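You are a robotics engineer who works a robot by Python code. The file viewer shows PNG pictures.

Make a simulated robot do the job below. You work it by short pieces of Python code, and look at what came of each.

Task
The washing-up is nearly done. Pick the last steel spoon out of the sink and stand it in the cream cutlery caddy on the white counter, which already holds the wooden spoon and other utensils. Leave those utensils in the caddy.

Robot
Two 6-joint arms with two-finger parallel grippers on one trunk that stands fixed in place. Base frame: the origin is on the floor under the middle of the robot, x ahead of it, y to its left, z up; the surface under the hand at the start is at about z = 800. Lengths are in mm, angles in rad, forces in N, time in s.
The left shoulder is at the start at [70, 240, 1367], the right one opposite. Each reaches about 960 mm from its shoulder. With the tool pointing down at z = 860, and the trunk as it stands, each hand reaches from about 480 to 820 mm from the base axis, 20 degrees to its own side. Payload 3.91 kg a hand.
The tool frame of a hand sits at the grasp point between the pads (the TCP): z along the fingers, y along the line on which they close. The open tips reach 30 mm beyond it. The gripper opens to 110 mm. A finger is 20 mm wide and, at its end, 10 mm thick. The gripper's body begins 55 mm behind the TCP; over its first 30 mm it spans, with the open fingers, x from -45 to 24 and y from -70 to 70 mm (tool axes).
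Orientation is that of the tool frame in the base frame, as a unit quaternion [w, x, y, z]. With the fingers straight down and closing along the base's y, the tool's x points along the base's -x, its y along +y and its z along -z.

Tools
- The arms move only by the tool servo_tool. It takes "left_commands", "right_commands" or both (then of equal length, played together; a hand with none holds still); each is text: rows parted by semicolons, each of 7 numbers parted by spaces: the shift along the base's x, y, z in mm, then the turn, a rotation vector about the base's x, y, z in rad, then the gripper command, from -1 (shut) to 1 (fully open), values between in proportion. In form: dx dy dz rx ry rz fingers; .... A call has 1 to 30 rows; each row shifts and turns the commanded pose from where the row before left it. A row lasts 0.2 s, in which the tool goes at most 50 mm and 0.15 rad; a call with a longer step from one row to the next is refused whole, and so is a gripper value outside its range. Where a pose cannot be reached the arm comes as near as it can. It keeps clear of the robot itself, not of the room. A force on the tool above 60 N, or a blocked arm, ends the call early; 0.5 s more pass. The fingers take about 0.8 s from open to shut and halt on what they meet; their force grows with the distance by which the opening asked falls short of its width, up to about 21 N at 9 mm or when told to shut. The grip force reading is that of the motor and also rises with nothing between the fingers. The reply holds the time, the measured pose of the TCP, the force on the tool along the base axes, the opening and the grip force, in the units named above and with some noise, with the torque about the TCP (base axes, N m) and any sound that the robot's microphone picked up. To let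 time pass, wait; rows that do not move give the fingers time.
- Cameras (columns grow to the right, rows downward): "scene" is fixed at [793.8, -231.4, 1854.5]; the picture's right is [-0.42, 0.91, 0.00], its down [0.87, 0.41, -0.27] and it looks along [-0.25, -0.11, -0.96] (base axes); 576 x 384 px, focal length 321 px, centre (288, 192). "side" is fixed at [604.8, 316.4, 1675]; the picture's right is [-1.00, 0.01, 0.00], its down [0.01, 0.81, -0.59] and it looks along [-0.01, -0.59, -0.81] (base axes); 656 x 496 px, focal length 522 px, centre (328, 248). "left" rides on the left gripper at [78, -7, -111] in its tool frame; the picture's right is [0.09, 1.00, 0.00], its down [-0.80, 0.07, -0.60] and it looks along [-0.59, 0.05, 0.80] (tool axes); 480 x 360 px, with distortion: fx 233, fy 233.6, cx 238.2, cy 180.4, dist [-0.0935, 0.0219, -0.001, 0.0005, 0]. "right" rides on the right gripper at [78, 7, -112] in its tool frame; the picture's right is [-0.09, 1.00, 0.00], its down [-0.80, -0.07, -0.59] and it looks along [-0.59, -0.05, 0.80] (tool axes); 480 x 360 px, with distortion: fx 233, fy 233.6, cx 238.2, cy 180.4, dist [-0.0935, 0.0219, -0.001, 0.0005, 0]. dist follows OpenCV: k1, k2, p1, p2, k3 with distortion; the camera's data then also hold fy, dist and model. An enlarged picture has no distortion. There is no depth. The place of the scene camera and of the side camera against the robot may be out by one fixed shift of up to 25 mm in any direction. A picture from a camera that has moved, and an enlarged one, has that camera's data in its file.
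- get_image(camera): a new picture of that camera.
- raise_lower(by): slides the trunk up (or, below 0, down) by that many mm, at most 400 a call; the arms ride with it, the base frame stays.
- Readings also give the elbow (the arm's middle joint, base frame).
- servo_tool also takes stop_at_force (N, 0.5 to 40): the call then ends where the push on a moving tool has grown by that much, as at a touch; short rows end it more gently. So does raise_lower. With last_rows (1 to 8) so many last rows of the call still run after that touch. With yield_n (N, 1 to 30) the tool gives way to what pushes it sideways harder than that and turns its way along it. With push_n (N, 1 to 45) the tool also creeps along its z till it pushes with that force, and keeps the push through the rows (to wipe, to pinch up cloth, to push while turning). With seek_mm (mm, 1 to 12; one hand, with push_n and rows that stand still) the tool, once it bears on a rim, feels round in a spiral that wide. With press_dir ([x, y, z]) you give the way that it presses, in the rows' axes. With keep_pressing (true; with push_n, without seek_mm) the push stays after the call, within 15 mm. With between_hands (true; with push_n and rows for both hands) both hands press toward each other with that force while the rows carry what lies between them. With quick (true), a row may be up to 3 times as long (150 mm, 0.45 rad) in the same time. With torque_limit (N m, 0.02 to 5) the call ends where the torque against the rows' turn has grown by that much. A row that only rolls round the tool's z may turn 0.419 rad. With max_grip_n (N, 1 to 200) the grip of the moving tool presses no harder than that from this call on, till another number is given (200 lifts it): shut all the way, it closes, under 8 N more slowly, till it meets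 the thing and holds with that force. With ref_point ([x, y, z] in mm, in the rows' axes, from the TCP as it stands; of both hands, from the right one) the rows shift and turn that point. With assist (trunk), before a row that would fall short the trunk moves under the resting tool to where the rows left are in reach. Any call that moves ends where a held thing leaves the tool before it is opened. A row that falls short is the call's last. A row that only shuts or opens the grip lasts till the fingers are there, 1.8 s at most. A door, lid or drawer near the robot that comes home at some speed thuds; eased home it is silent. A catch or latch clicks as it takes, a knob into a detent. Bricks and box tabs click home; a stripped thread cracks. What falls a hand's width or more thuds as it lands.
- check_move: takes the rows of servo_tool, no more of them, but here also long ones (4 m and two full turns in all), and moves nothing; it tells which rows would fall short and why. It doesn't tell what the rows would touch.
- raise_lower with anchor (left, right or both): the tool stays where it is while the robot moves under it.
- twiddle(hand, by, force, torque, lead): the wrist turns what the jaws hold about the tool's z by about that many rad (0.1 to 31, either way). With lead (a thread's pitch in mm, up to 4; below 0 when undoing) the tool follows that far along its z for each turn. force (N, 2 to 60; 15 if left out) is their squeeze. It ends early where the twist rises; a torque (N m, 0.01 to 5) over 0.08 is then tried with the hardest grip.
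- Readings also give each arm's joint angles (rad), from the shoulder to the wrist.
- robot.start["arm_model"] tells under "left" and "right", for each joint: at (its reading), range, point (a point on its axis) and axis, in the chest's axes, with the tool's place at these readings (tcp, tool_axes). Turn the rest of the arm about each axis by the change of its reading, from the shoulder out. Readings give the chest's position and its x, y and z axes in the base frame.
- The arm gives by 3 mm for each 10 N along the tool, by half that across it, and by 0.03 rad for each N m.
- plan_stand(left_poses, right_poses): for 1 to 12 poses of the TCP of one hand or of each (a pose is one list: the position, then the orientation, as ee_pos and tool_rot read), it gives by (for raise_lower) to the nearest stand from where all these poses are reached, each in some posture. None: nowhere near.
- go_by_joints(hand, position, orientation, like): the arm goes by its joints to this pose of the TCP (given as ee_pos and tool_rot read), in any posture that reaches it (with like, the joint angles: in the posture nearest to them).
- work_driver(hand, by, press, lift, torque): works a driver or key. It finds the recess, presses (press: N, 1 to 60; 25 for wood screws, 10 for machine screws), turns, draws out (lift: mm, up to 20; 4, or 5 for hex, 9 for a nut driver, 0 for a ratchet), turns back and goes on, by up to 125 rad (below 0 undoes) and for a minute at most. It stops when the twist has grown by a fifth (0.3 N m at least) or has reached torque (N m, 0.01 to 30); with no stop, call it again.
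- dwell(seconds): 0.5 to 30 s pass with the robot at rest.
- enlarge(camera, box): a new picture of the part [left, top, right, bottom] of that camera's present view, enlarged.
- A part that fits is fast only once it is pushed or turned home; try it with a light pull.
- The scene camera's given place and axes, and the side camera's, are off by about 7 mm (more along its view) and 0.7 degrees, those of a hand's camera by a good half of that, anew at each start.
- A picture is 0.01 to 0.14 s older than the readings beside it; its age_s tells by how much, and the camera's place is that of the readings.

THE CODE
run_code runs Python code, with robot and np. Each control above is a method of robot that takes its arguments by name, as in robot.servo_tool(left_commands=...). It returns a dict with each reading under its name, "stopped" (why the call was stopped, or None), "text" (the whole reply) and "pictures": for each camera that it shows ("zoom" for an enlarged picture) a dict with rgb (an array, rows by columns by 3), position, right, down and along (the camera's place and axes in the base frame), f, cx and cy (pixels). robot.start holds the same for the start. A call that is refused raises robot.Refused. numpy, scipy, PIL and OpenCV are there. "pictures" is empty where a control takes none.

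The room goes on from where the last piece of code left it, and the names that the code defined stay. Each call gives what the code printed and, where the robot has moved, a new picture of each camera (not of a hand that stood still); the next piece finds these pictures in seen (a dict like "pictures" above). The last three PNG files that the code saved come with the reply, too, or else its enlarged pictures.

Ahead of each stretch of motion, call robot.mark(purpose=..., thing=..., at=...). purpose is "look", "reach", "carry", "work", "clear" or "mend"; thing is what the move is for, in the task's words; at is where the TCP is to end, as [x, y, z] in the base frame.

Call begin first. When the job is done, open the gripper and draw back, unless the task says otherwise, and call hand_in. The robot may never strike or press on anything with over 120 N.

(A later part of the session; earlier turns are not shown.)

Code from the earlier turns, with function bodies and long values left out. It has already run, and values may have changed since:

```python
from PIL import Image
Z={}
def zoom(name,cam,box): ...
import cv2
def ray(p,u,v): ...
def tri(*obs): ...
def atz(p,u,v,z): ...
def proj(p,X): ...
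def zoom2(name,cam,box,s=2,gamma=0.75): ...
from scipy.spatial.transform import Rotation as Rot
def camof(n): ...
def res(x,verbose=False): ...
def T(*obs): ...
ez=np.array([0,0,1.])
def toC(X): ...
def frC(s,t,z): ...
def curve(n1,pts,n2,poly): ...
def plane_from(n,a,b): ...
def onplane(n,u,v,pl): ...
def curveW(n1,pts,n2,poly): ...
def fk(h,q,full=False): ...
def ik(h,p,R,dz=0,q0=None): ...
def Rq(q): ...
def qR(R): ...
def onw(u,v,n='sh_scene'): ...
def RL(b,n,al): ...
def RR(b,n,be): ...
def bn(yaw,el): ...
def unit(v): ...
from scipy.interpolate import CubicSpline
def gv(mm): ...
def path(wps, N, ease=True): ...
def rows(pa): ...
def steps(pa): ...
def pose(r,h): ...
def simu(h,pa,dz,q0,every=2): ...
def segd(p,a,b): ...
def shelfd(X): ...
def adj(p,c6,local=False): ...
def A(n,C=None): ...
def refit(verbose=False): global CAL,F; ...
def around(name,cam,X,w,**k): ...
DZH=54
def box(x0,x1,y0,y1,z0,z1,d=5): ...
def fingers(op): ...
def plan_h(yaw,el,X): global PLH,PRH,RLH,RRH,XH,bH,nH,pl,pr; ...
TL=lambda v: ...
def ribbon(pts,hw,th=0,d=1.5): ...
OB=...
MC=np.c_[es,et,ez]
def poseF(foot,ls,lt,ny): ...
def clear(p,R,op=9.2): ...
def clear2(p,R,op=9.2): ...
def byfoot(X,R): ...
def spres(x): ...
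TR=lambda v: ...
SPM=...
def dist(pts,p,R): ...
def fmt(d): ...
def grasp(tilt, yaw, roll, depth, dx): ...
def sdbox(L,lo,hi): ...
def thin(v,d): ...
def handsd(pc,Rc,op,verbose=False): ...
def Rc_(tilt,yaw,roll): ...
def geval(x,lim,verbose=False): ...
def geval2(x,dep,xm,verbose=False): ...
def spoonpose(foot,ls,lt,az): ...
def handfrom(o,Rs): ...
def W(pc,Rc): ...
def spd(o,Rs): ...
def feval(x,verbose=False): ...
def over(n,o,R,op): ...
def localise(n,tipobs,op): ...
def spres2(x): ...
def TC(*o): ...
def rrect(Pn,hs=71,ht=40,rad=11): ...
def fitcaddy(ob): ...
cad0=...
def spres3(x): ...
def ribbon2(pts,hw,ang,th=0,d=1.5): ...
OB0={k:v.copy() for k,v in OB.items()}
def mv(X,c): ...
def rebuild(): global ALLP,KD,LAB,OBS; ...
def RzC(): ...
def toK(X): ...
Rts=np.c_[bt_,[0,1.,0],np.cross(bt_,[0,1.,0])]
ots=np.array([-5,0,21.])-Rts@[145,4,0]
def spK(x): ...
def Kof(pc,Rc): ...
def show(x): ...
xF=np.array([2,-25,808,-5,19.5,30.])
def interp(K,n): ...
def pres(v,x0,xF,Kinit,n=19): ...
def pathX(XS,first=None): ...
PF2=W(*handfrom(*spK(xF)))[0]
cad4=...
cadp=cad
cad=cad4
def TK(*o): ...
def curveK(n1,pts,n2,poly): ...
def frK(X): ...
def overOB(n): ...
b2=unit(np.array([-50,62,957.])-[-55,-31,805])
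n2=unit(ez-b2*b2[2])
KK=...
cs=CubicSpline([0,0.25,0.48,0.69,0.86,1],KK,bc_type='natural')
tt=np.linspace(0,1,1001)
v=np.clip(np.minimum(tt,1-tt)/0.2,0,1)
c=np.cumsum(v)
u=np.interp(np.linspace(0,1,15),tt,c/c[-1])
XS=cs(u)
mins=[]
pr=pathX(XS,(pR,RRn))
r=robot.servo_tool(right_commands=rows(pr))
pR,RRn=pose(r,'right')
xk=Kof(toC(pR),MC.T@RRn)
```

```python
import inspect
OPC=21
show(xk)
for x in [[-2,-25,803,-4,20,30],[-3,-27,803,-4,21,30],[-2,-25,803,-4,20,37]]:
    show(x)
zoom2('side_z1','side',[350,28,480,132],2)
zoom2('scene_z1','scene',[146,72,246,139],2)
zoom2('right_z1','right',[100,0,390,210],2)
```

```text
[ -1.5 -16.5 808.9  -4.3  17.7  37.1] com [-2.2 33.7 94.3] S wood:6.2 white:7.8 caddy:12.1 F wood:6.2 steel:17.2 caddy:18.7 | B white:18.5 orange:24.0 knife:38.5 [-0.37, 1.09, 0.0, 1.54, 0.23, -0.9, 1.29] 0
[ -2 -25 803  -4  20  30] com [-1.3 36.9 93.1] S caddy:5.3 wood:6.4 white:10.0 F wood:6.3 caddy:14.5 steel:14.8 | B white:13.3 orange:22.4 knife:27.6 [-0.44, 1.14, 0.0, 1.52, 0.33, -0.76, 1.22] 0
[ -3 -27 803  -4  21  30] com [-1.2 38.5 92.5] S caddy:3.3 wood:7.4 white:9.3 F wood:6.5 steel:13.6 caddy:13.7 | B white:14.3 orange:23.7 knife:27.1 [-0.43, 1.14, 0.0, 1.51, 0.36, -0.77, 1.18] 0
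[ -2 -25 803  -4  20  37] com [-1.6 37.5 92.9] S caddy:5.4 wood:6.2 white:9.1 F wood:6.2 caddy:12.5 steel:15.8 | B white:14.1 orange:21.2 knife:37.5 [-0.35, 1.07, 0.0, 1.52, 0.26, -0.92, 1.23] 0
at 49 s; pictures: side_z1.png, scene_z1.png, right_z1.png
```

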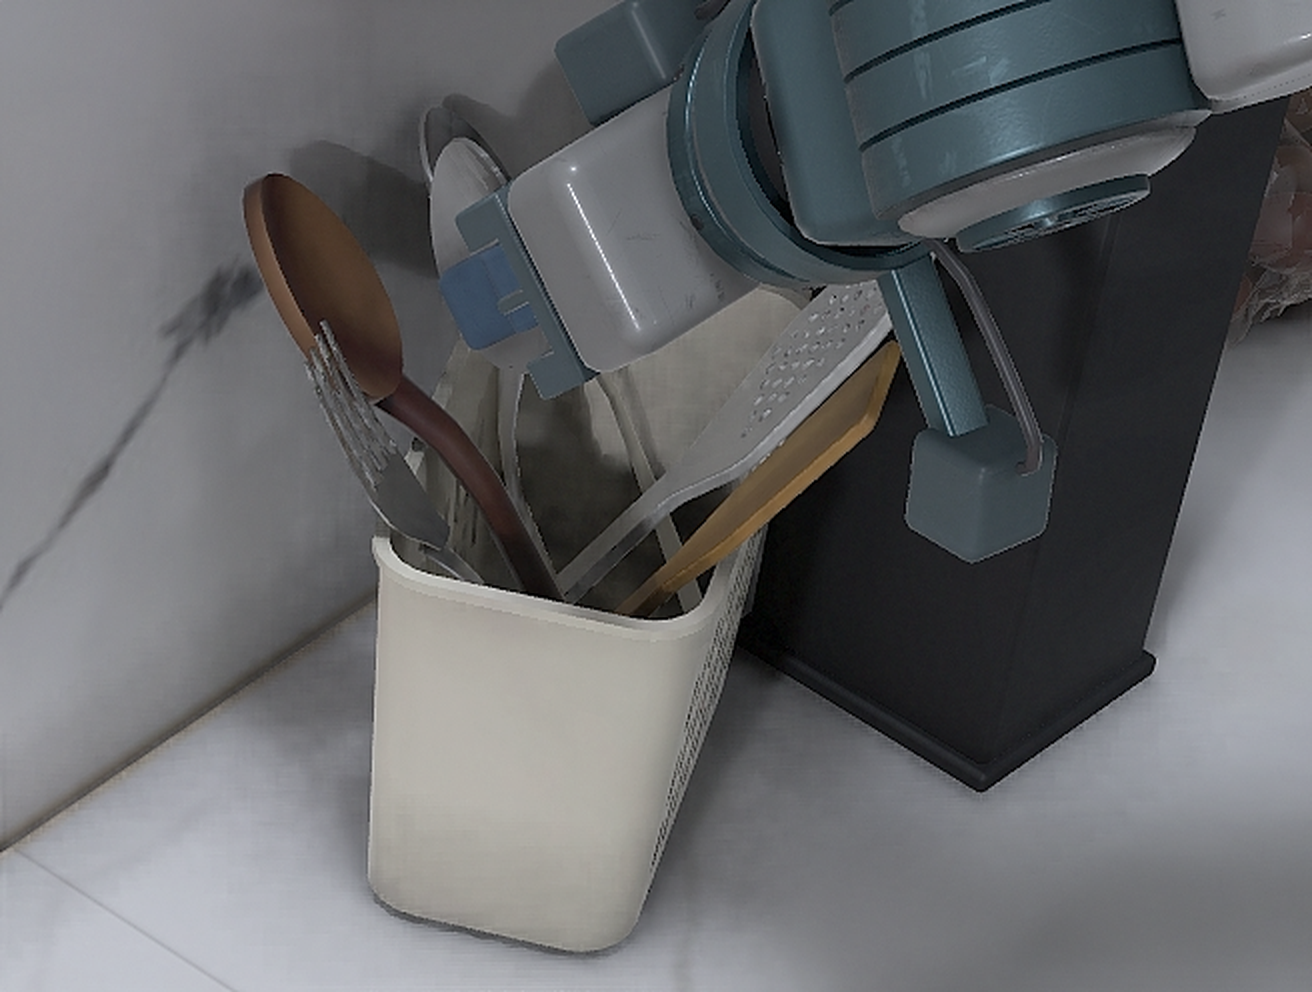

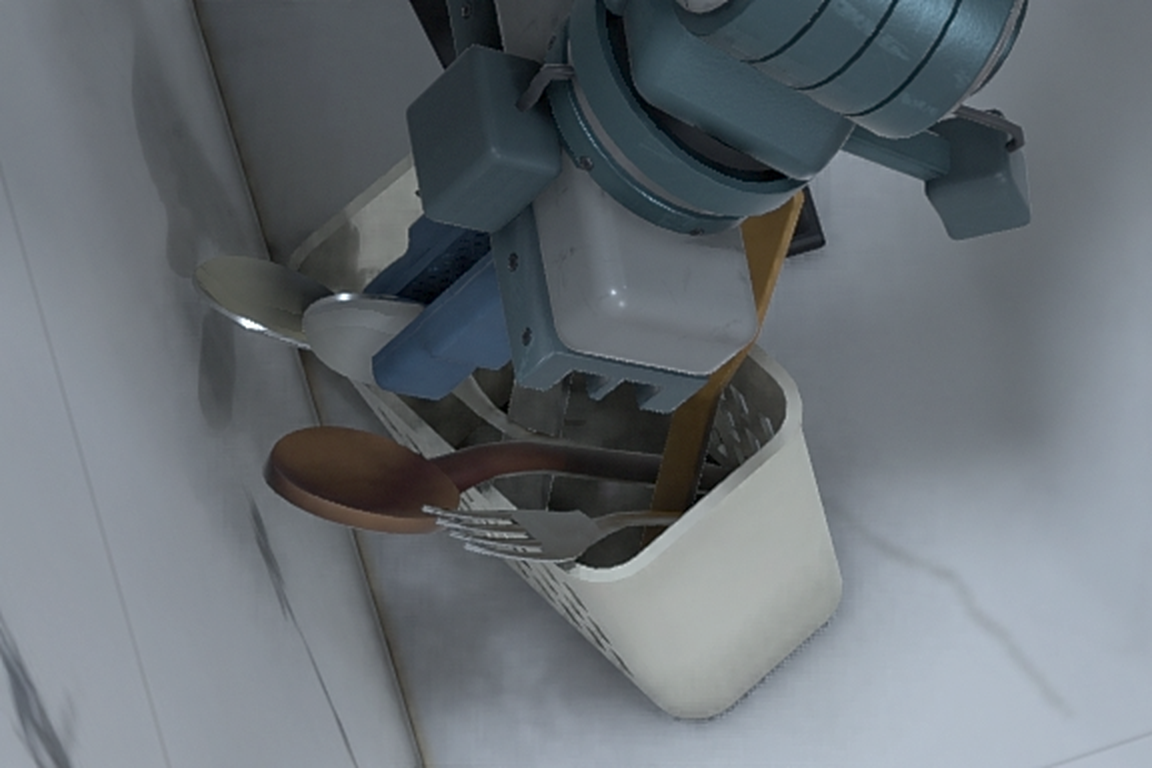

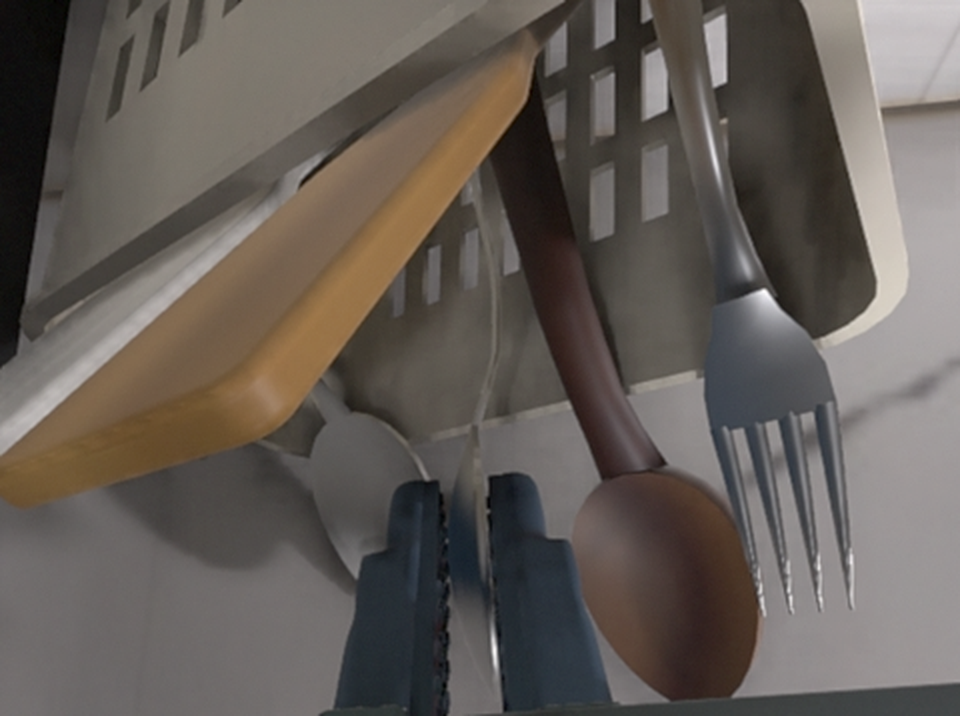

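```python
for x in [[-2,-26,803.5,-4,22,35],[-2,-26,803.5,-5,24,35],[-2,-26,803.5,-5,26,35],[-2,-26,803.5,-5,28,35],[-2,-26,803.5,-5,30,35],[-2,-26,803.5,-5,26,42],[-2,-26,803.5,-5,26,28],[-2,-26,803.5,-5,26,50]]:
    show(x)
print(Rts,ots)
print({k:(v.shape if hasattr(v,'shape') else v) for k,v in OB.items()})
```

```text
[ -2.  -26.  803.5  -4.   22.   35. ] com [-1.4 40.5 91.6] S caddy:4.5 wood:6.1 white:9.5 F wood:3.9 caddy:10.2 steel:12.3 | B white:17.5 orange:21.3 knife:36.7 [-0.34, 1.08, 0.0, 1.51, 0.32, -0.9, 1.15] 0
[ -2.  -26.  803.5  -5.   24.   35. ] com [-2.9 43.6 90.1] S caddy:1.2 wood:6.3 white:8.7 F wood:2.2 steel:6.9 caddy:7.1 | B orange:18.1 white:21.9 knife:36.9 [-0.31, 1.07, 0.0, 1.48, 0.38, -0.91, 1.07] 0
[ -2.  -26.  803.5  -5.   26.   35. ] com [-2.7 46.7 88.6] S caddy:1.1 wood:6.4 white:8.7 F wood:-1.0 steel:2.8 caddy:5.3 | B orange:16.7 white:27.0 knife:39.5 [-0.27, 1.06, 0.0, 1.45, 0.41, -0.94, 0.99] 0
[ -2.  -26.  803.5  -5.   28.   35. ] com [-2.6 49.7 86.9] S caddy:0.5 wood:6.5 white:8.8 F wood:-3.0 steel:0.6 caddy:4.5 | B orange:15.3 white:32.5 fork:38.8 [-0.23, 1.04, 0.0, 1.43, 0.44, -0.97, 0.92] 0
[ -2.  -26.  803.5  -5.   30.   35. ] com [-2.4 52.7 85.2] S caddy:0.9 wood:6.5 white:8.9 F wood:-4.9 steel:3.1 caddy:5.7 | B orange:14.2 fork:34.3 white:38.1 [-0.18, 1.02, 0.0, 1.4, 0.46, -0.99, 0.85] 0
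[ -2.  -26.  803.5  -5.   26.   42. ] com [-3.1 47.2 88.3] S caddy:1.2 wood:6.0 white:7.9 F wood:-1.3 steel:4.3 caddy:5.0 | B orange:21.5 white:27.9 fork:36.1 [-0.19, 0.99, 0.0, 1.44, 0.31, -1.07, 1.03] 0
[ -2.  -26.  803.5  -5.   26.   28. ] com [-2.4 46.2 88.9] S caddy:1.2 wood:6.9 white:9.6 F wood:-0.2 steel:1.4 caddy:5.9 | B orange:17.2 white:26.7 knife:30.3 [-0.34, 1.12, 0.0, 1.45, 0.53, -0.8, 0.93] 0
[ -2.  -26.  803.5  -5.   26.   50. ] com [-3.7 47.7 88. ] S caddy:1.2 wood:5.4 white:6.8 F wood:-2.0 caddy:4.9 steel:5.8 | B fork:28.0 white:31.3 orange:32.4 [-0.11, 0.92, 0.0, 1.41, 0.18, -1.21, 1.07] 0
[[-0.9  0.   0.5]
 [ 0.   1.   0. ]
 [-0.5  0.  -0.9]] [122.9  -4.   89.3]
{'steel': (1156, 3), 'wood': (3756, 3), 'white': (6204, 3), 'orange': (3650, 3), 'fork': (2312, 3), 'caddy': (11058, 3), 'knife': (3264, 3), 'bracket': (120, 3), 'shelf': (3642, 3)}
at 49 s; pictures: none, as the robot has not moved
```

```python
xf=np.array([-2.5,-26,803,-4,21.5,35.])
show(xf)
N=6
XS=[]
for i in range(N+1):
    u=i/N; w=u*u*(3-2*u)
    x=xk+(xf-xk)*w
    x[2]=xk[2]+(xf[2]-xk[2])*(w**2)
    XS.append(x)
pa=pathX(XS,(pR,RRn))
print(steps(pa),pa[0][-1])
robot.mark(purpose='mend',thing='steel spoon',at=[float(v) for v in pa[0][-1]])
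r=robot.servo_tool(right_commands=rows(pa),stop_at_force=2)
print(r['stopped']);print(r['text'])
pR,RRn=pose(r,'right');xk=Kof(toC(pR),MC.T@RRn);print(xk)
zoom2('side_z2','side',[350,28,480,132],2)
zoom2('scene_z2','scene',[146,72,246,139],2)
zoom2('right_z2','right',[100,0,390,210],2)
```

```text
[ -2.5 -26.  803.   -4.   21.5  35. ] com [-1.5 39.7 92. ] S caddy:4.4 wood:6.6 white:9.0 F wood:5.1 caddy:10.7 steel:12.9 | B white:16.0 orange:21.7 knife:35.7 [-0.35, 1.08, 0.0, 1.51, 0.31, -0.89, 1.17] 0
(np.float64(2.3), np.float64(0.019)) [ 421.2 -749.3  949.2]
None
clock: 50.7
left_ee_pos: [642.9, 116.5, 1214.3]
left_tool_rot: [0.349, 0.54, 0.718, -0.266]
left_wrist_force: [0.3, 0.0, -0.6]
left_ft_torque: [0.0, -0.05, 0.03]
left_opening: 109.4
left_grip_force: 0.1
left_joint angles: [0.62, 0.061, 0.0, 1.71, 0.969, -1.833, -0.801]
left_elbow: [323.3, 264.8, 1101.7]
right_ee_pos: [419.7, -749.3, 950.2]
right_tool_rot: [0.297, 0.364, 0.858, -0.207]
right_wrist_force: [1.2, -0.5, -0.9]
right_ft_torque: [0.01, 0.02, -0.04]
right_opening: 8.9
right_grip_force: 12.5
right_joint angles: [-0.367, 1.094, 0.0, 1.518, 0.307, -0.878, 1.19]
right_elbow: [19.6, -604.5, 1239.3]
right joints allow a turn about the tool's z of: [1.745, -4.189]
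trunk travel left (down, up): [-916.0, 24.0]
chest position: [4.2, -2.7, 1420.5]
chest axes: [[1.0, 0.0, -0.0024], [0.0, 1.0, 0.0017], [0.0024, -0.0017, 1.0]]
[ -2.2 -26.5 803.7  -4.2  21.2  34.6]
at 51 s; pictures: scene, right, side, side_z2.png, scene_z2.png, right_z2.png
```

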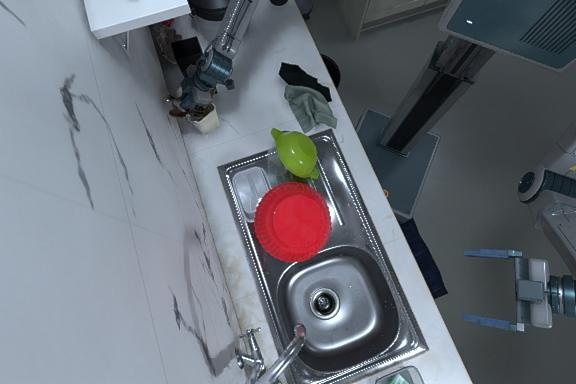

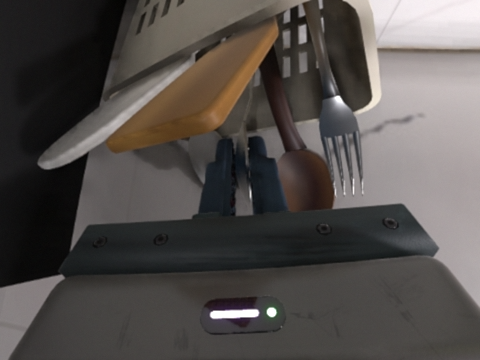

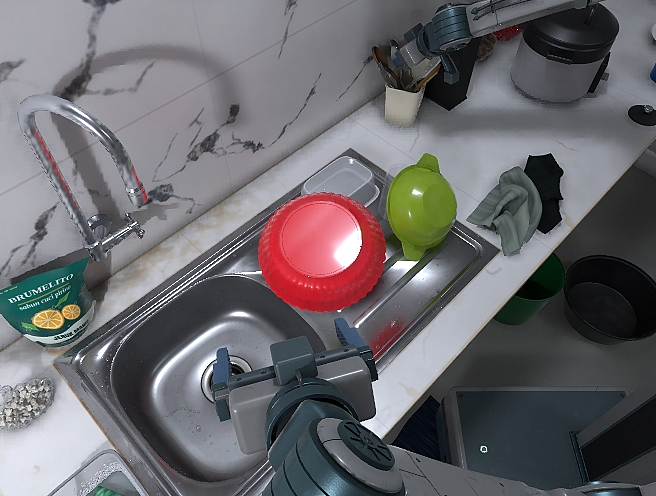

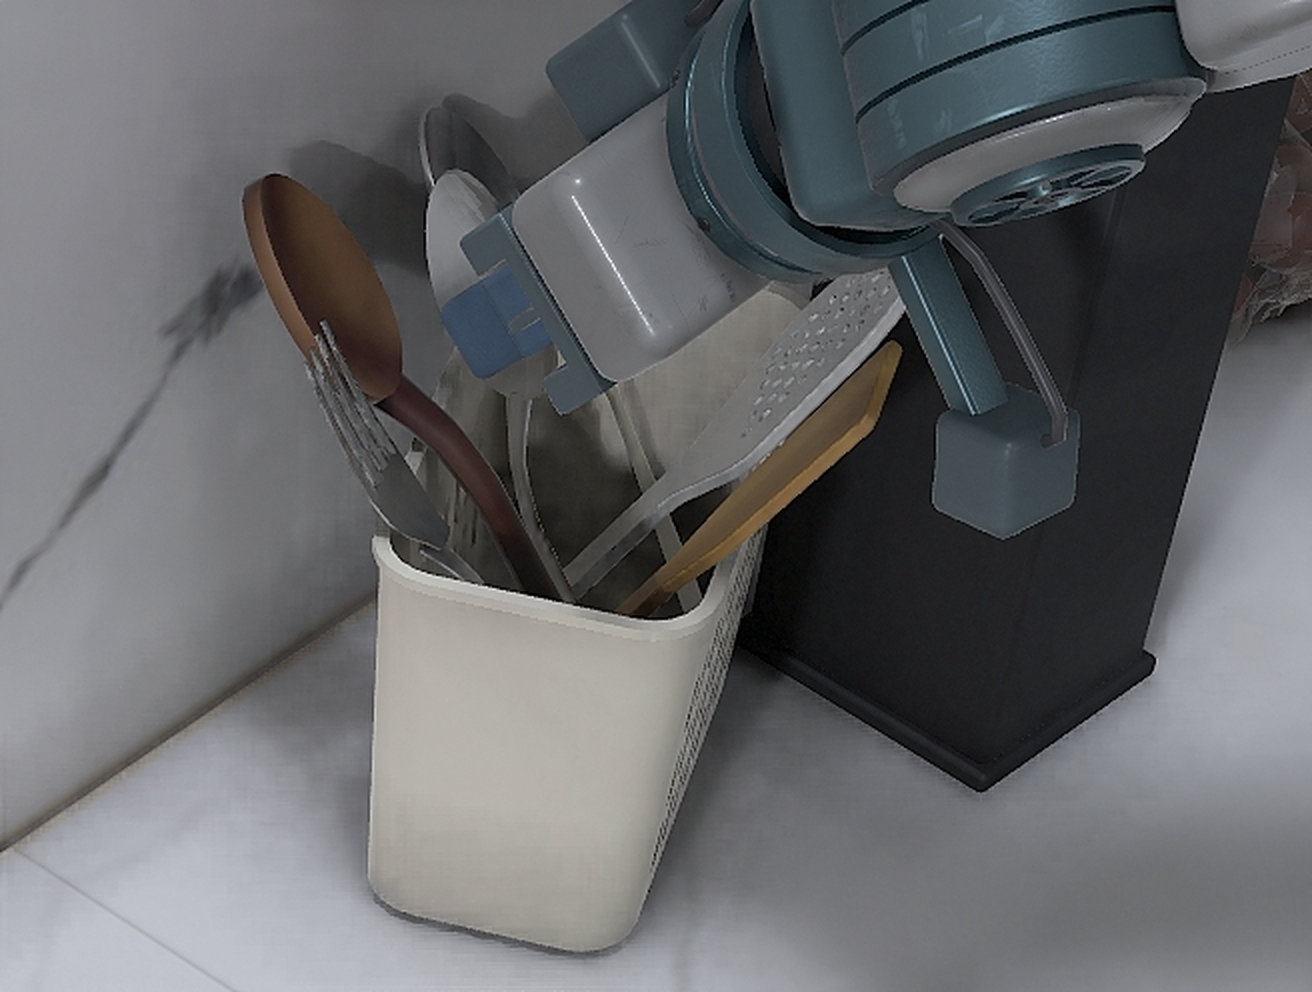

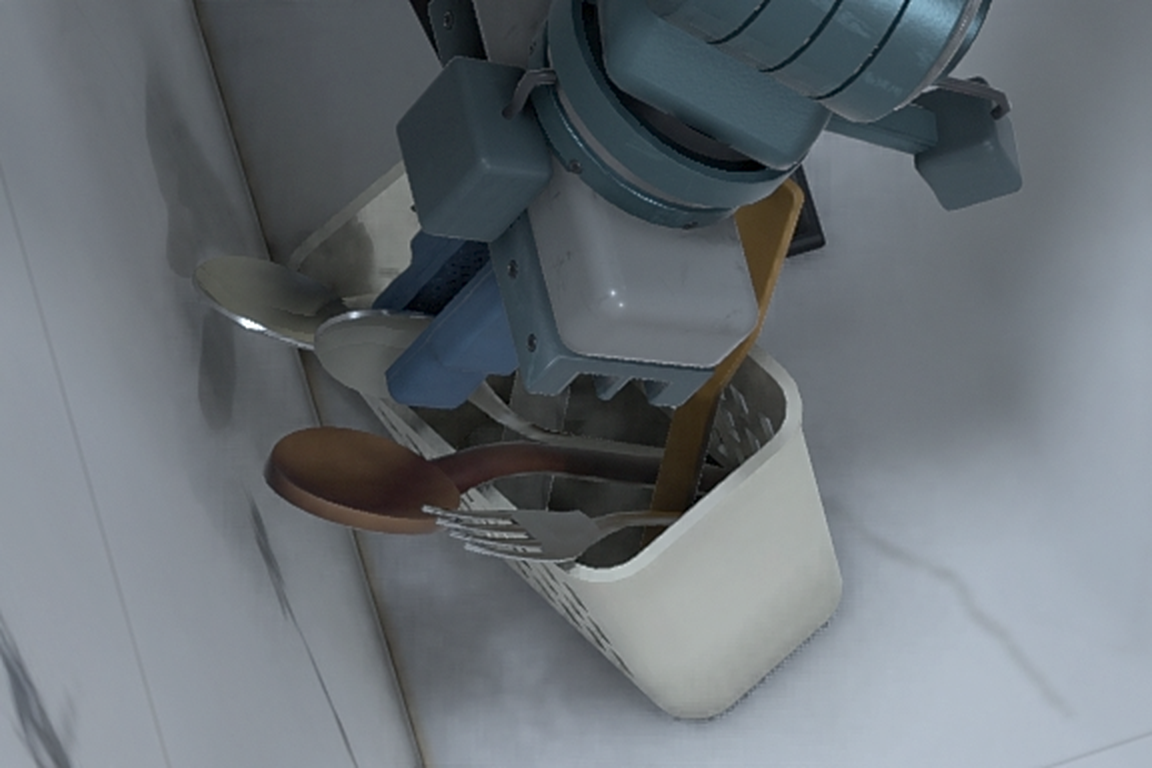

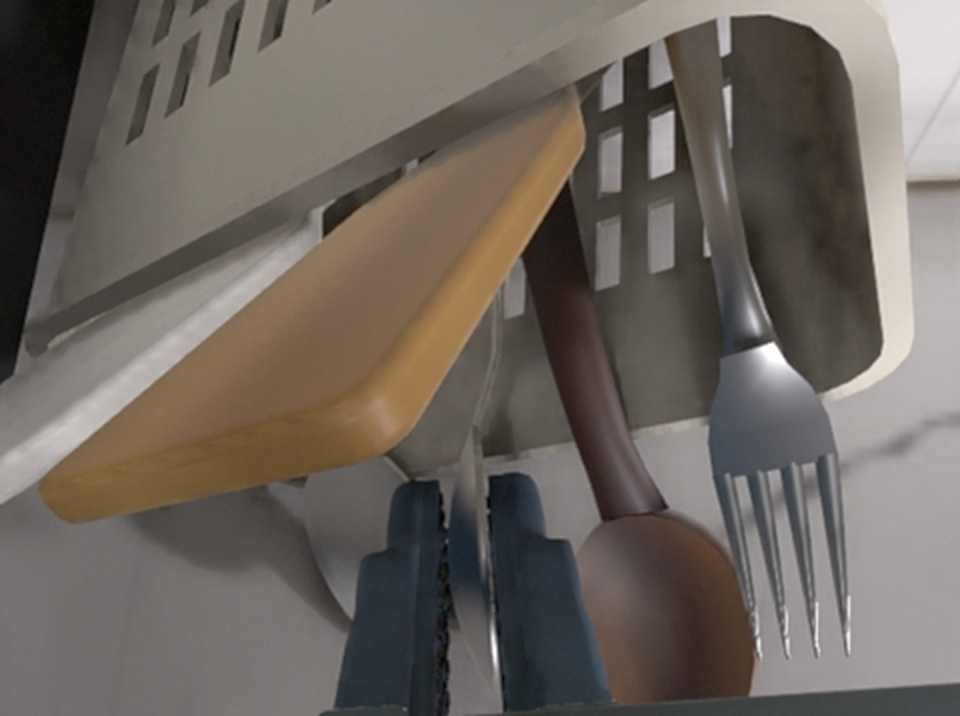

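```python
robot.mark(purpose='clear',thing='steel spoon',at=[float(v) for v in pR])
g=gv(20)
r=robot.servo_tool(right_commands='; '.join([f'0 0 0 0 0 0 {g:.3f}']*3))
print(r['stopped']);print(r['text'])
pR,RRn=pose(r,'right')
zoom2('side_z3','side',[350,28,480,132],2)
zoom2('scene_z3','scene',[146,72,246,139],2)
zoom2('right_z3','right',[100,0,390,210],2)
```

```text
None
clock: 51.6
left_ee_pos: [642.9, 116.6, 1214.2]
left_tool_rot: [0.349, 0.54, 0.718, -0.266]
left_wrist_force: [0.4, 0.4, 0.4]
left_mean force: [0.11, -0.03, 0.01]
left_ft_torque: [0.04, 0.01, 0.03]
left_opening: 109.4
left_grip_force: 0.0
left_joint angles: [0.62, 0.061, 0.0, 1.71, 0.969, -1.833, -0.801]
left_elbow: [323.3, 264.8, 1101.7]
right_ee_pos: [419.9, -748.9, 949.9]
right_tool_rot: [0.293, 0.362, 0.859, -0.211]
right_wrist_force: [0.5, 0.1, 1.1]
right_mean force: [-0.17, 0.13, -0.38]
right_ft_torque: [-0.02, 0.04, 0.0]
right_opening: 19.9
right_grip_force: 0.1
right_joint angles: [-0.36, 1.089, 0.0, 1.517, 0.309, -0.888, 1.176]
right_elbow: [22.5, -601.2, 1236.3]
right joints allow a turn about the tool's z of: [1.745, -4.189]
trunk travel left (down, up): [-916.0, 24.0]
chest position: [4.2, -2.6, 1420.5]
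chest axes: [[1.0, 0.0, -0.0024], [0.0, 1.0, 0.0016], [0.0024, -0.0016, 1.0]]
at 52 s; pictures: scene, right, side, side_z3.png, scene_z3.png, right_z3.png
```

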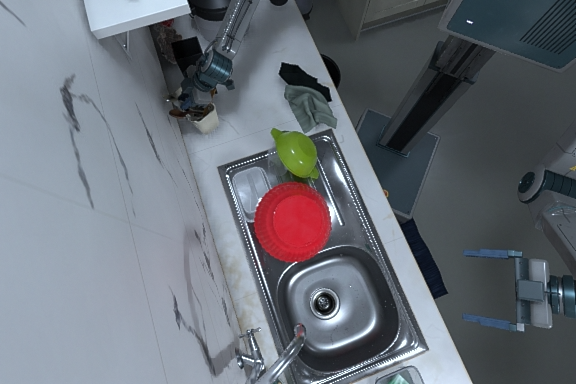

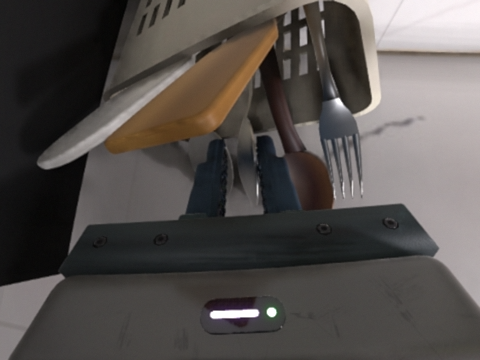

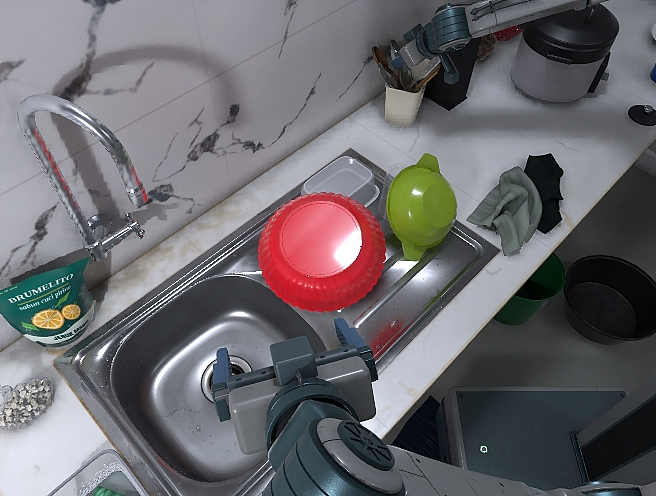

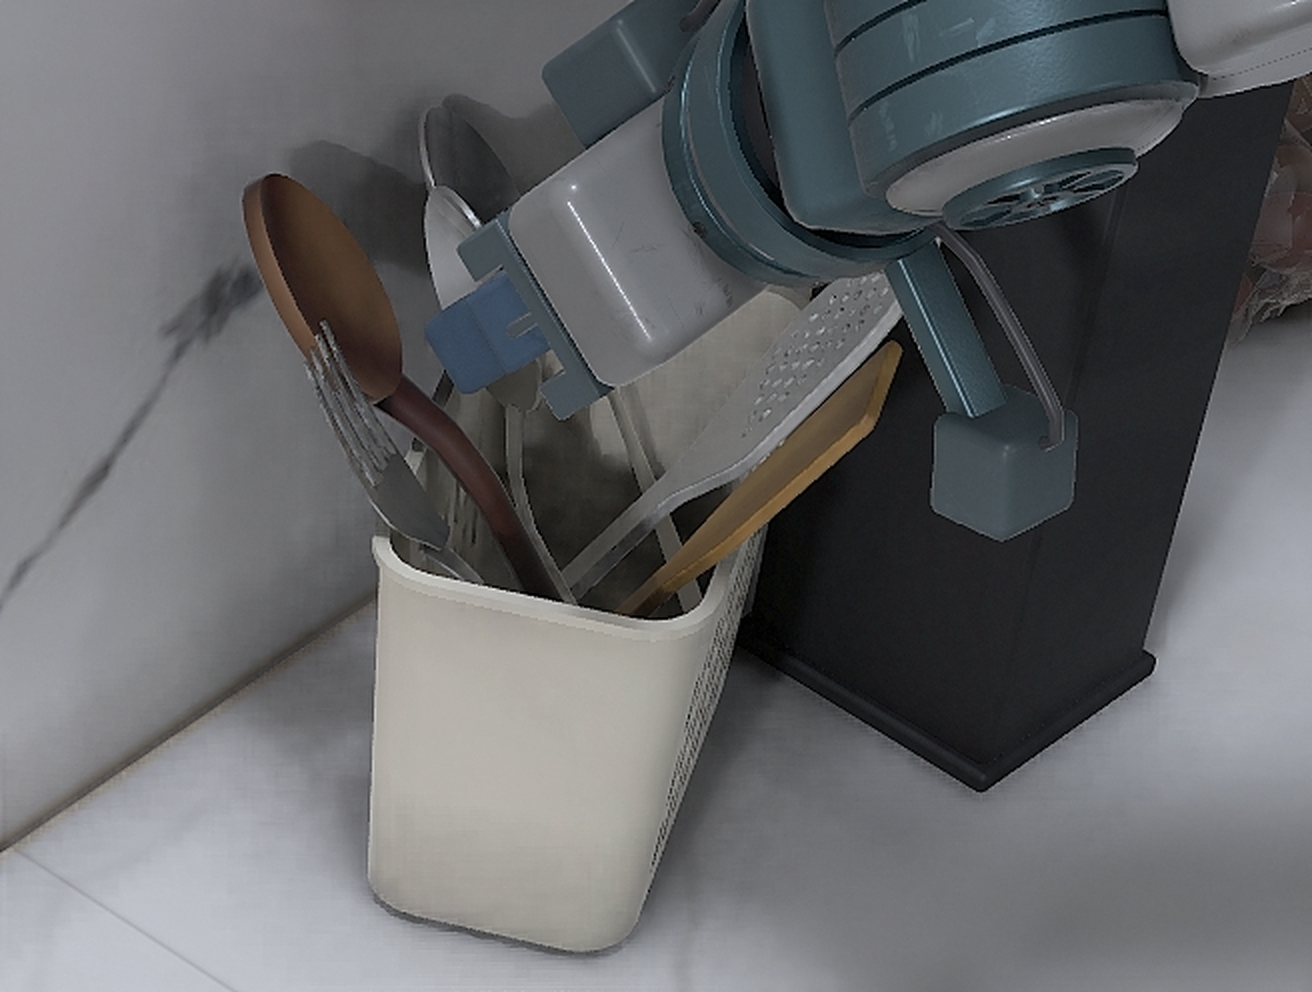

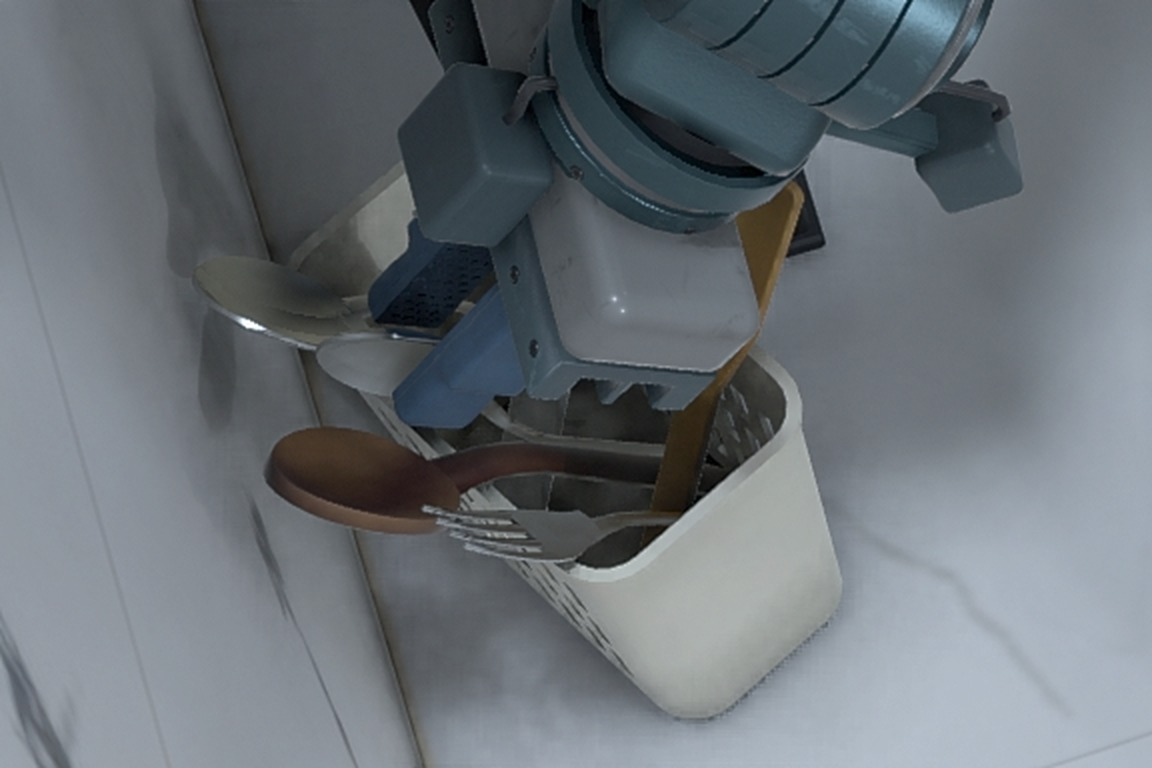

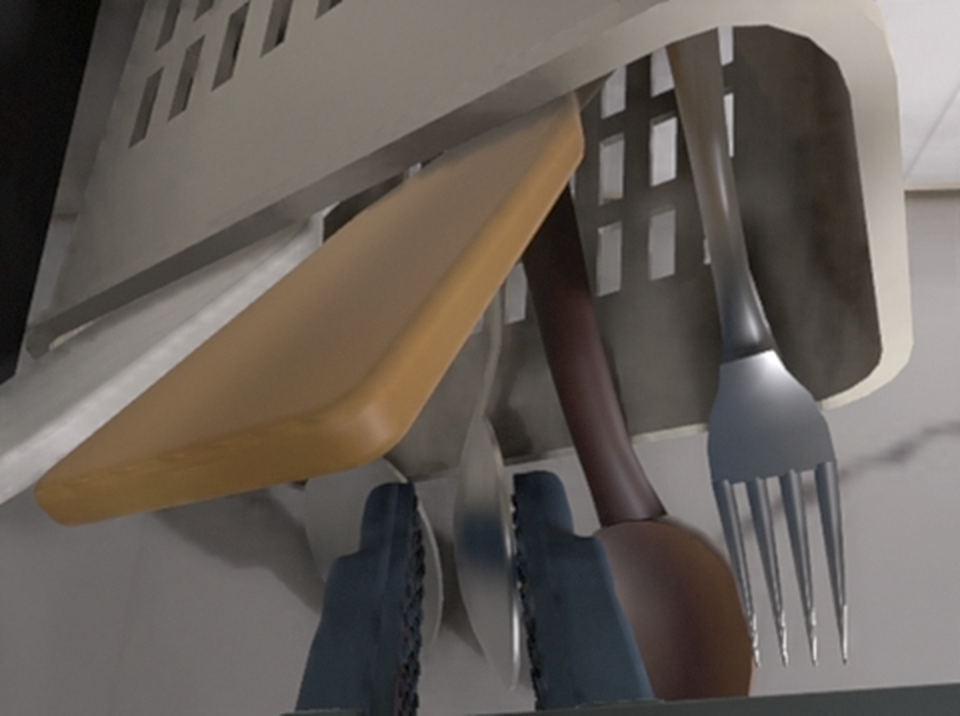

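```python
pc=toC(pR);Rc=MC.T@RRn
print('tool axes in K',RzC().T@Rc)
q0=np.array(r['right_joint angles'])
for nm,d in [('-z',-Rc[:,2]),('mid',unit(-Rc[:,2]+np.array([0,0,1.]))),('up',np.array([0,0,1.]))]:
    print(nm,d)
    for L in [0,10,20,30,45,60,80]:
        q,e,pts=ik('right',*W(pc+d*L,Rc),DZH,q0)
        print('  ',L,handsd(pc+d*L,Rc,20,True),np.round(q,2).tolist(),round(e))
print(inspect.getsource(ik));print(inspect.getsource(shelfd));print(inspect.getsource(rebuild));print(mv)
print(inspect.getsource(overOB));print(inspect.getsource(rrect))
```

```text
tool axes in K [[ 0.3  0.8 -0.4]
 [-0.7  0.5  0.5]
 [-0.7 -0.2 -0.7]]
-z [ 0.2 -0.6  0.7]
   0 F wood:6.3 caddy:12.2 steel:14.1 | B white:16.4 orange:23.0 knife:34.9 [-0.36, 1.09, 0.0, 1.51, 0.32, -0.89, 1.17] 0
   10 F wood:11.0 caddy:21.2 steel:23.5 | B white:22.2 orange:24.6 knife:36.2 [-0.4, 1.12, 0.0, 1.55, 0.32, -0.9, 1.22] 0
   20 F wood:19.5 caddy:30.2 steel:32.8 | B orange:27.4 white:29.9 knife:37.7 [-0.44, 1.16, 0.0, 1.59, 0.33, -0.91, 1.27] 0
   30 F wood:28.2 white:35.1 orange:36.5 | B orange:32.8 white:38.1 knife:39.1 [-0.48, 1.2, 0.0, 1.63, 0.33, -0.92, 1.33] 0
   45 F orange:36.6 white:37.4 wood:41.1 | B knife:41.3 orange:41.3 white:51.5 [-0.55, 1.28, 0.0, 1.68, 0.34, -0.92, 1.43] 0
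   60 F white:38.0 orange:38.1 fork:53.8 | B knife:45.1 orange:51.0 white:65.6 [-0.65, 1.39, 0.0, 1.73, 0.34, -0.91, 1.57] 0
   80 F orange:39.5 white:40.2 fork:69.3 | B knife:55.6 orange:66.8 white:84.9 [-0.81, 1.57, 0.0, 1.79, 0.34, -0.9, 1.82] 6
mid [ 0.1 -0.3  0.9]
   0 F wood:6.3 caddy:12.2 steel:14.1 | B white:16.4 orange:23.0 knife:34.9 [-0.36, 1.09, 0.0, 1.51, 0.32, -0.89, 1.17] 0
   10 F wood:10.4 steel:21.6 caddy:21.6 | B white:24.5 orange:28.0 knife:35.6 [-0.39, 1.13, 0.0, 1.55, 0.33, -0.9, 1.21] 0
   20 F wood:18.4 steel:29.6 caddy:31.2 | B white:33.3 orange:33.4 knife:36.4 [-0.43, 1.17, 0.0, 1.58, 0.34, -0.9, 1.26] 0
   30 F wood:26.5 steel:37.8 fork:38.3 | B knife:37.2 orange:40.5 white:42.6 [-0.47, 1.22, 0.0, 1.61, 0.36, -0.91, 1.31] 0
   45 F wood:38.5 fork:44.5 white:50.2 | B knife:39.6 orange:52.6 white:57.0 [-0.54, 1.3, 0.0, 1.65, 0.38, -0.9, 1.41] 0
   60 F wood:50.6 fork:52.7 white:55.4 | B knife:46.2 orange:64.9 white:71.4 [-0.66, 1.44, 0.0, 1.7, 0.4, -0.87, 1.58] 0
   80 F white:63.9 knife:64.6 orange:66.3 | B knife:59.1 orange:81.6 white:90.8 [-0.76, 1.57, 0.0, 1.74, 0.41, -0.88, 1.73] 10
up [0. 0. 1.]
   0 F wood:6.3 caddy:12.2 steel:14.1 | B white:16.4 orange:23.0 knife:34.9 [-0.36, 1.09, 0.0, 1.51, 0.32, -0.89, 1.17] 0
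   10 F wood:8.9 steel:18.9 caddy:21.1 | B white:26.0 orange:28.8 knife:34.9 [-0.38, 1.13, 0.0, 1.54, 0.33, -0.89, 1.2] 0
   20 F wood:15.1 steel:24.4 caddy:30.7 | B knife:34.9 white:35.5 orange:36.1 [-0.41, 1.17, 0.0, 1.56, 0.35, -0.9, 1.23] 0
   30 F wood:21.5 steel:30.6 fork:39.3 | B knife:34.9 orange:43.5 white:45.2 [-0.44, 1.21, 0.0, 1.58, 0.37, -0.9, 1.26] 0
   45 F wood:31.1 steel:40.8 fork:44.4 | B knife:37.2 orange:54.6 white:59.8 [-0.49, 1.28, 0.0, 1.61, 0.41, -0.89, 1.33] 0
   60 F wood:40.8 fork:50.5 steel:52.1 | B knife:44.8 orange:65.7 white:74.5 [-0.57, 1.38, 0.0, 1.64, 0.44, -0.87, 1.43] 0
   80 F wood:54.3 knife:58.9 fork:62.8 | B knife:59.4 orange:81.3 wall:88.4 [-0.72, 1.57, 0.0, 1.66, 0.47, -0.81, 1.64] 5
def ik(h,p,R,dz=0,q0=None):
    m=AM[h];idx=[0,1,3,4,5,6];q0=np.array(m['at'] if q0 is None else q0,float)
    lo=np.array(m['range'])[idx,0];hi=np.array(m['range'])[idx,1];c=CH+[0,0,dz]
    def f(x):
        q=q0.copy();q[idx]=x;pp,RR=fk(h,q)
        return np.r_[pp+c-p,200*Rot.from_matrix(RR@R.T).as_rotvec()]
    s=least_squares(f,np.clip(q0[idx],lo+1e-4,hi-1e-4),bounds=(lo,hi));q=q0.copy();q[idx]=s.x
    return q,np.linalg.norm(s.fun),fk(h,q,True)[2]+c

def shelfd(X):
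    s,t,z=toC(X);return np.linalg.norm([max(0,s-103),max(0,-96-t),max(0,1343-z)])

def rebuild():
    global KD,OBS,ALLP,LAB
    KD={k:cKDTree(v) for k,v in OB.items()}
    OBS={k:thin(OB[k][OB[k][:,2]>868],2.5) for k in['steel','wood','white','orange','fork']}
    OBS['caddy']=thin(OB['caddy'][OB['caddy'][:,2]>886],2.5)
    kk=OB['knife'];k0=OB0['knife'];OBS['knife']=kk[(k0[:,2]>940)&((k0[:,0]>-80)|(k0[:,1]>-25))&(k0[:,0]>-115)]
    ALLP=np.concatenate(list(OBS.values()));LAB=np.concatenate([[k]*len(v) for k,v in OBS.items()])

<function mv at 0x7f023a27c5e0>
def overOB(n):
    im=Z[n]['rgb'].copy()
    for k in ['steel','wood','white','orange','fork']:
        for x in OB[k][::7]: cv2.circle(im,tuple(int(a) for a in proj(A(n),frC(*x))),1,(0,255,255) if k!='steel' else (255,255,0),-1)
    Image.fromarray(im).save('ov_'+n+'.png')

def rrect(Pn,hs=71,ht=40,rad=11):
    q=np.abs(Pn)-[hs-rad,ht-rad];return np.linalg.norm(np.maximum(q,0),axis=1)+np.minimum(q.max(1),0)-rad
at 52 s; pictures: none, as the robot has not moved
```

```python
def gK(pk,tilt,az,roll,c=None):
    # pose in caddy frame: y along s' turned by az toward t', tilt: fingers toward the wall, roll: y rises
    c=cad if c is None else c
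    a,ro,ti=np.radians([az,roll,tilt])
    y=np.array([np.cos(a)*np.cos(ro),np.sin(a)*np.cos(ro),np.sin(ro)])
    z0=unit(-ez-y*(-ez@y));w=np.array([-np.sin(a),np.cos(a),0]);z=np.cos(ti)*z0+np.sin(ti)*w
    Rz=np.array([[np.cos(c[2]),-np.sin(c[2]),0],[np.sin(c[2]),np.cos(c[2]),0],[0,0,1]])
    yb,zb=MC@Rz@y,MC@Rz@z;Rb=np.c_[np.cross(yb,zb),yb,zb]
    return Rz@np.array(pk,float)+[c[0],c[1],0],MC.T@Rb
for tilt in [-10,0,10,20,30]:
  for tt in [-10,0,10]:
    tip=np.array([71.5,tt,892]);_,Rg=gK(tip,tilt,0,-4);zk=RzC().T@Rg[:,2]
    pg,Rg=gK(tip-30*zk,tilt,0,-4)
    q,e,pts=ik('right',*W(pg,Rg),DZH,q0)
    pg2,Rg2=gK(tip-30*zk,tilt,0,-4,cad0);q2,e2,pts2=ik('right',*W(pg2,Rg2),DZH,q)
    print(tilt,tt,handsd(pg,Rg,20,True),np.round(q,2).tolist(),round(e),'->',np.round(q2,2).tolist(),round(e2),'shelf',round(min(shelfd(p) for p in pts2)),'wrist',toC(pts2[5]),handsd(pg2,Rg2,5,True).split('|')[1])
overOB('scene_z3');overOB('side_z3');overOB('right_z3')
```

```text
-10 -10 F caddy:7.9 orange:9.7 fork:13.4 | B fork:18.8 wood:31.1 orange:47.2 [0.11, 0.89, 0.0, 1.2, 0.82, -1.63, 0.03] 0 -> [0.29, 0.82, 0.0, 1.01, 0.77, -1.66, 0.3] 0 shelf 235 wrist [  87.7   27.7 1108.1]  B wood:13.2 fork:14.0 wall:45.5
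-10 0 F fork:4.6 caddy:7.8 orange:14.8 | B fork:13.6 wood:28.1 wall:54.2 [0.15, 0.87, 0.0, 1.17, 0.79, -1.64, 0.0] 0 -> [0.34, 0.81, 0.0, 0.96, 0.74, -1.66, 0.27] 0 shelf 234 wrist [  87.8   37.7 1108.1]  B wood:13.3 fork:15.8 wall:35.5
-10 10 F fork:-2.0 caddy:7.7 orange:21.4 | B fork:12.6 wood:26.5 wall:45.3 [0.2, 0.85, 0.0, 1.13, 0.76, -1.65, -0.02] 0 -> [0.38, 0.8, 0.0, 0.9, 0.71, -1.65, 0.24] 0 shelf 229 wrist [  87.9   47.7 1108.1]  B wood:10.8 fork:19.0 wall:25.5
0 -10 F caddy:7.9 orange:9.4 fork:14.2 | B orange:32.7 fork:35.5 white:37.1 [-0.06, 0.97, 0.0, 1.35, 0.93, -1.4, 0.13] 0 -> [0.13, 0.88, 0.0, 1.2, 0.81, -1.5, 0.42] 0 shelf 232 wrist [  87.6  -10.5 1111.5]  B fork:20.8 wood:24.4 orange:51.6
0 0 F fork:5.2 caddy:7.8 orange:13.9 | B fork:28.5 wood:39.2 orange:41.2 [-0.01, 0.95, 0.0, 1.31, 0.9, -1.42, 0.1] 0 -> [0.17, 0.86, 0.0, 1.16, 0.79, -1.5, 0.39] 0 shelf 232 wrist [  87.7   -0.5 1111.5]  B wood:19.8 fork:20.8 wall:58.1
0 10 F fork:-0.8 caddy:7.7 orange:20.4 | B fork:23.8 wood:34.8 orange:49.7 [0.03, 0.93, 0.0, 1.28, 0.87, -1.44, 0.08] 0 -> [0.21, 0.85, 0.0, 1.11, 0.76, -1.5, 0.36] 0 shelf 232 wrist [  87.8    9.5 1111.5]  B wood:17.7 fork:20.8 wall:48.1
10 -10 F orange:7.5 caddy:7.9 fork:15.1 | B orange:17.5 white:24.5 fork:51.9 [-0.23, 1.06, 0.0, 1.46, 0.97, -1.14, 0.23] 0 -> [-0.01, 0.92, 0.0, 1.35, 0.78, -1.32, 0.55] 0 shelf 235 wrist [  87.1  -48.7 1108.1]  B fork:30.5 orange:37.1 wood:38.3
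10 0 F fork:6.2 caddy:7.9 orange:13.0 | B orange:26.0 white:30.5 fork:44.0 [-0.18, 1.03, 0.0, 1.43, 0.95, -1.16, 0.2] 0 -> [0.03, 0.91, 0.0, 1.31, 0.77, -1.32, 0.51] 0 shelf 235 wrist [  87.2  -38.7 1108.1]  B fork:27.8 wood:32.2 orange:44.9
10 10 F fork:0.4 caddy:7.8 orange:19.7 | B orange:34.5 fork:37.2 white:37.5 [-0.14, 1.01, 0.0, 1.4, 0.93, -1.19, 0.18] 0 -> [0.07, 0.89, 0.0, 1.27, 0.76, -1.33, 0.48] 0 shelf 235 wrist [  87.2  -28.7 1108.1]  B fork:26.1 wood:26.8 orange:52.8
20 -10 F orange:3.2 caddy:8.0 fork:16.3 | B orange:2.0 white:15.5 knife:57.7 [-0.39, 1.13, 0.0, 1.54, 0.94, -0.86, 0.37] 0 -> [-0.14, 0.95, 0.0, 1.47, 0.69, -1.14, 0.68] 0 shelf 245 wrist [  86.1  -85.8 1098.2]  B orange:22.2 fork:42.1 white:45.5
20 0 F fork:7.5 caddy:7.9 orange:11.8 | B orange:10.5 white:17.4 caddy:57.0 [-0.34, 1.1, 0.0, 1.51, 0.93, -0.89, 0.33] 0 -> [-0.1, 0.94, 0.0, 1.43, 0.69, -1.14, 0.65] 0 shelf 245 wrist [  86.1  -75.8 1098.2]  B orange:30.1 fork:36.7 wood:45.4
20 10 F fork:1.5 caddy:7.8 orange:19.1 | B orange:19.0 white:22.9 fork:51.4 [-0.29, 1.07, 0.0, 1.48, 0.92, -0.92, 0.29] 0 -> [-0.07, 0.92, 0.0, 1.39, 0.68, -1.15, 0.62] 0 shelf 245 wrist [  86.2  -65.8 1098.2]  B fork:33.0 orange:37.9 wood:38.9
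30 -10 F orange:-2.4 caddy:7.0 fork:17.7 | B orange:-9.8 white:11.7 knife:48.8 [-0.53, 1.17, 0.0, 1.59, 0.77, -0.6, 0.57] 0 -> [-0.24, 0.96, 0.0, 1.54, 0.52, -0.98, 0.84] 0 shelf 262 wrist [  84.6 -120.5 1082.1]  B orange:7.4 white:42.9 caddy:48.0
30 0 F orange:6.0 caddy:7.8 fork:9.0 | B orange:-4.8 white:10.0 caddy:51.6 [-0.48, 1.14, 0.0, 1.56, 0.79, -0.63, 0.51] 0 -> [-0.21, 0.95, 0.0, 1.51, 0.52, -0.98, 0.81] 0 shelf 261 wrist [  84.7 -110.5 1082.1]  B orange:15.3 white:40.3 fork:47.4
30 10 F fork:2.7 caddy:7.7 orange:14.5 | B orange:3.5 white:10.3 caddy:47.7 [-0.43, 1.11, 0.0, 1.54, 0.81, -0.66, 0.46] 0 -> [-0.17, 0.93, 0.0, 1.48, 0.53, -0.98, 0.77] 0 shelf 261 wrist [  84.8 -100.5 1082.1]  B orange:23.1 white:39.6 fork:41.2
at 52 s; pictures: ov_scene_z3.png, ov_side_z3.png, ov_right_z3.png
```

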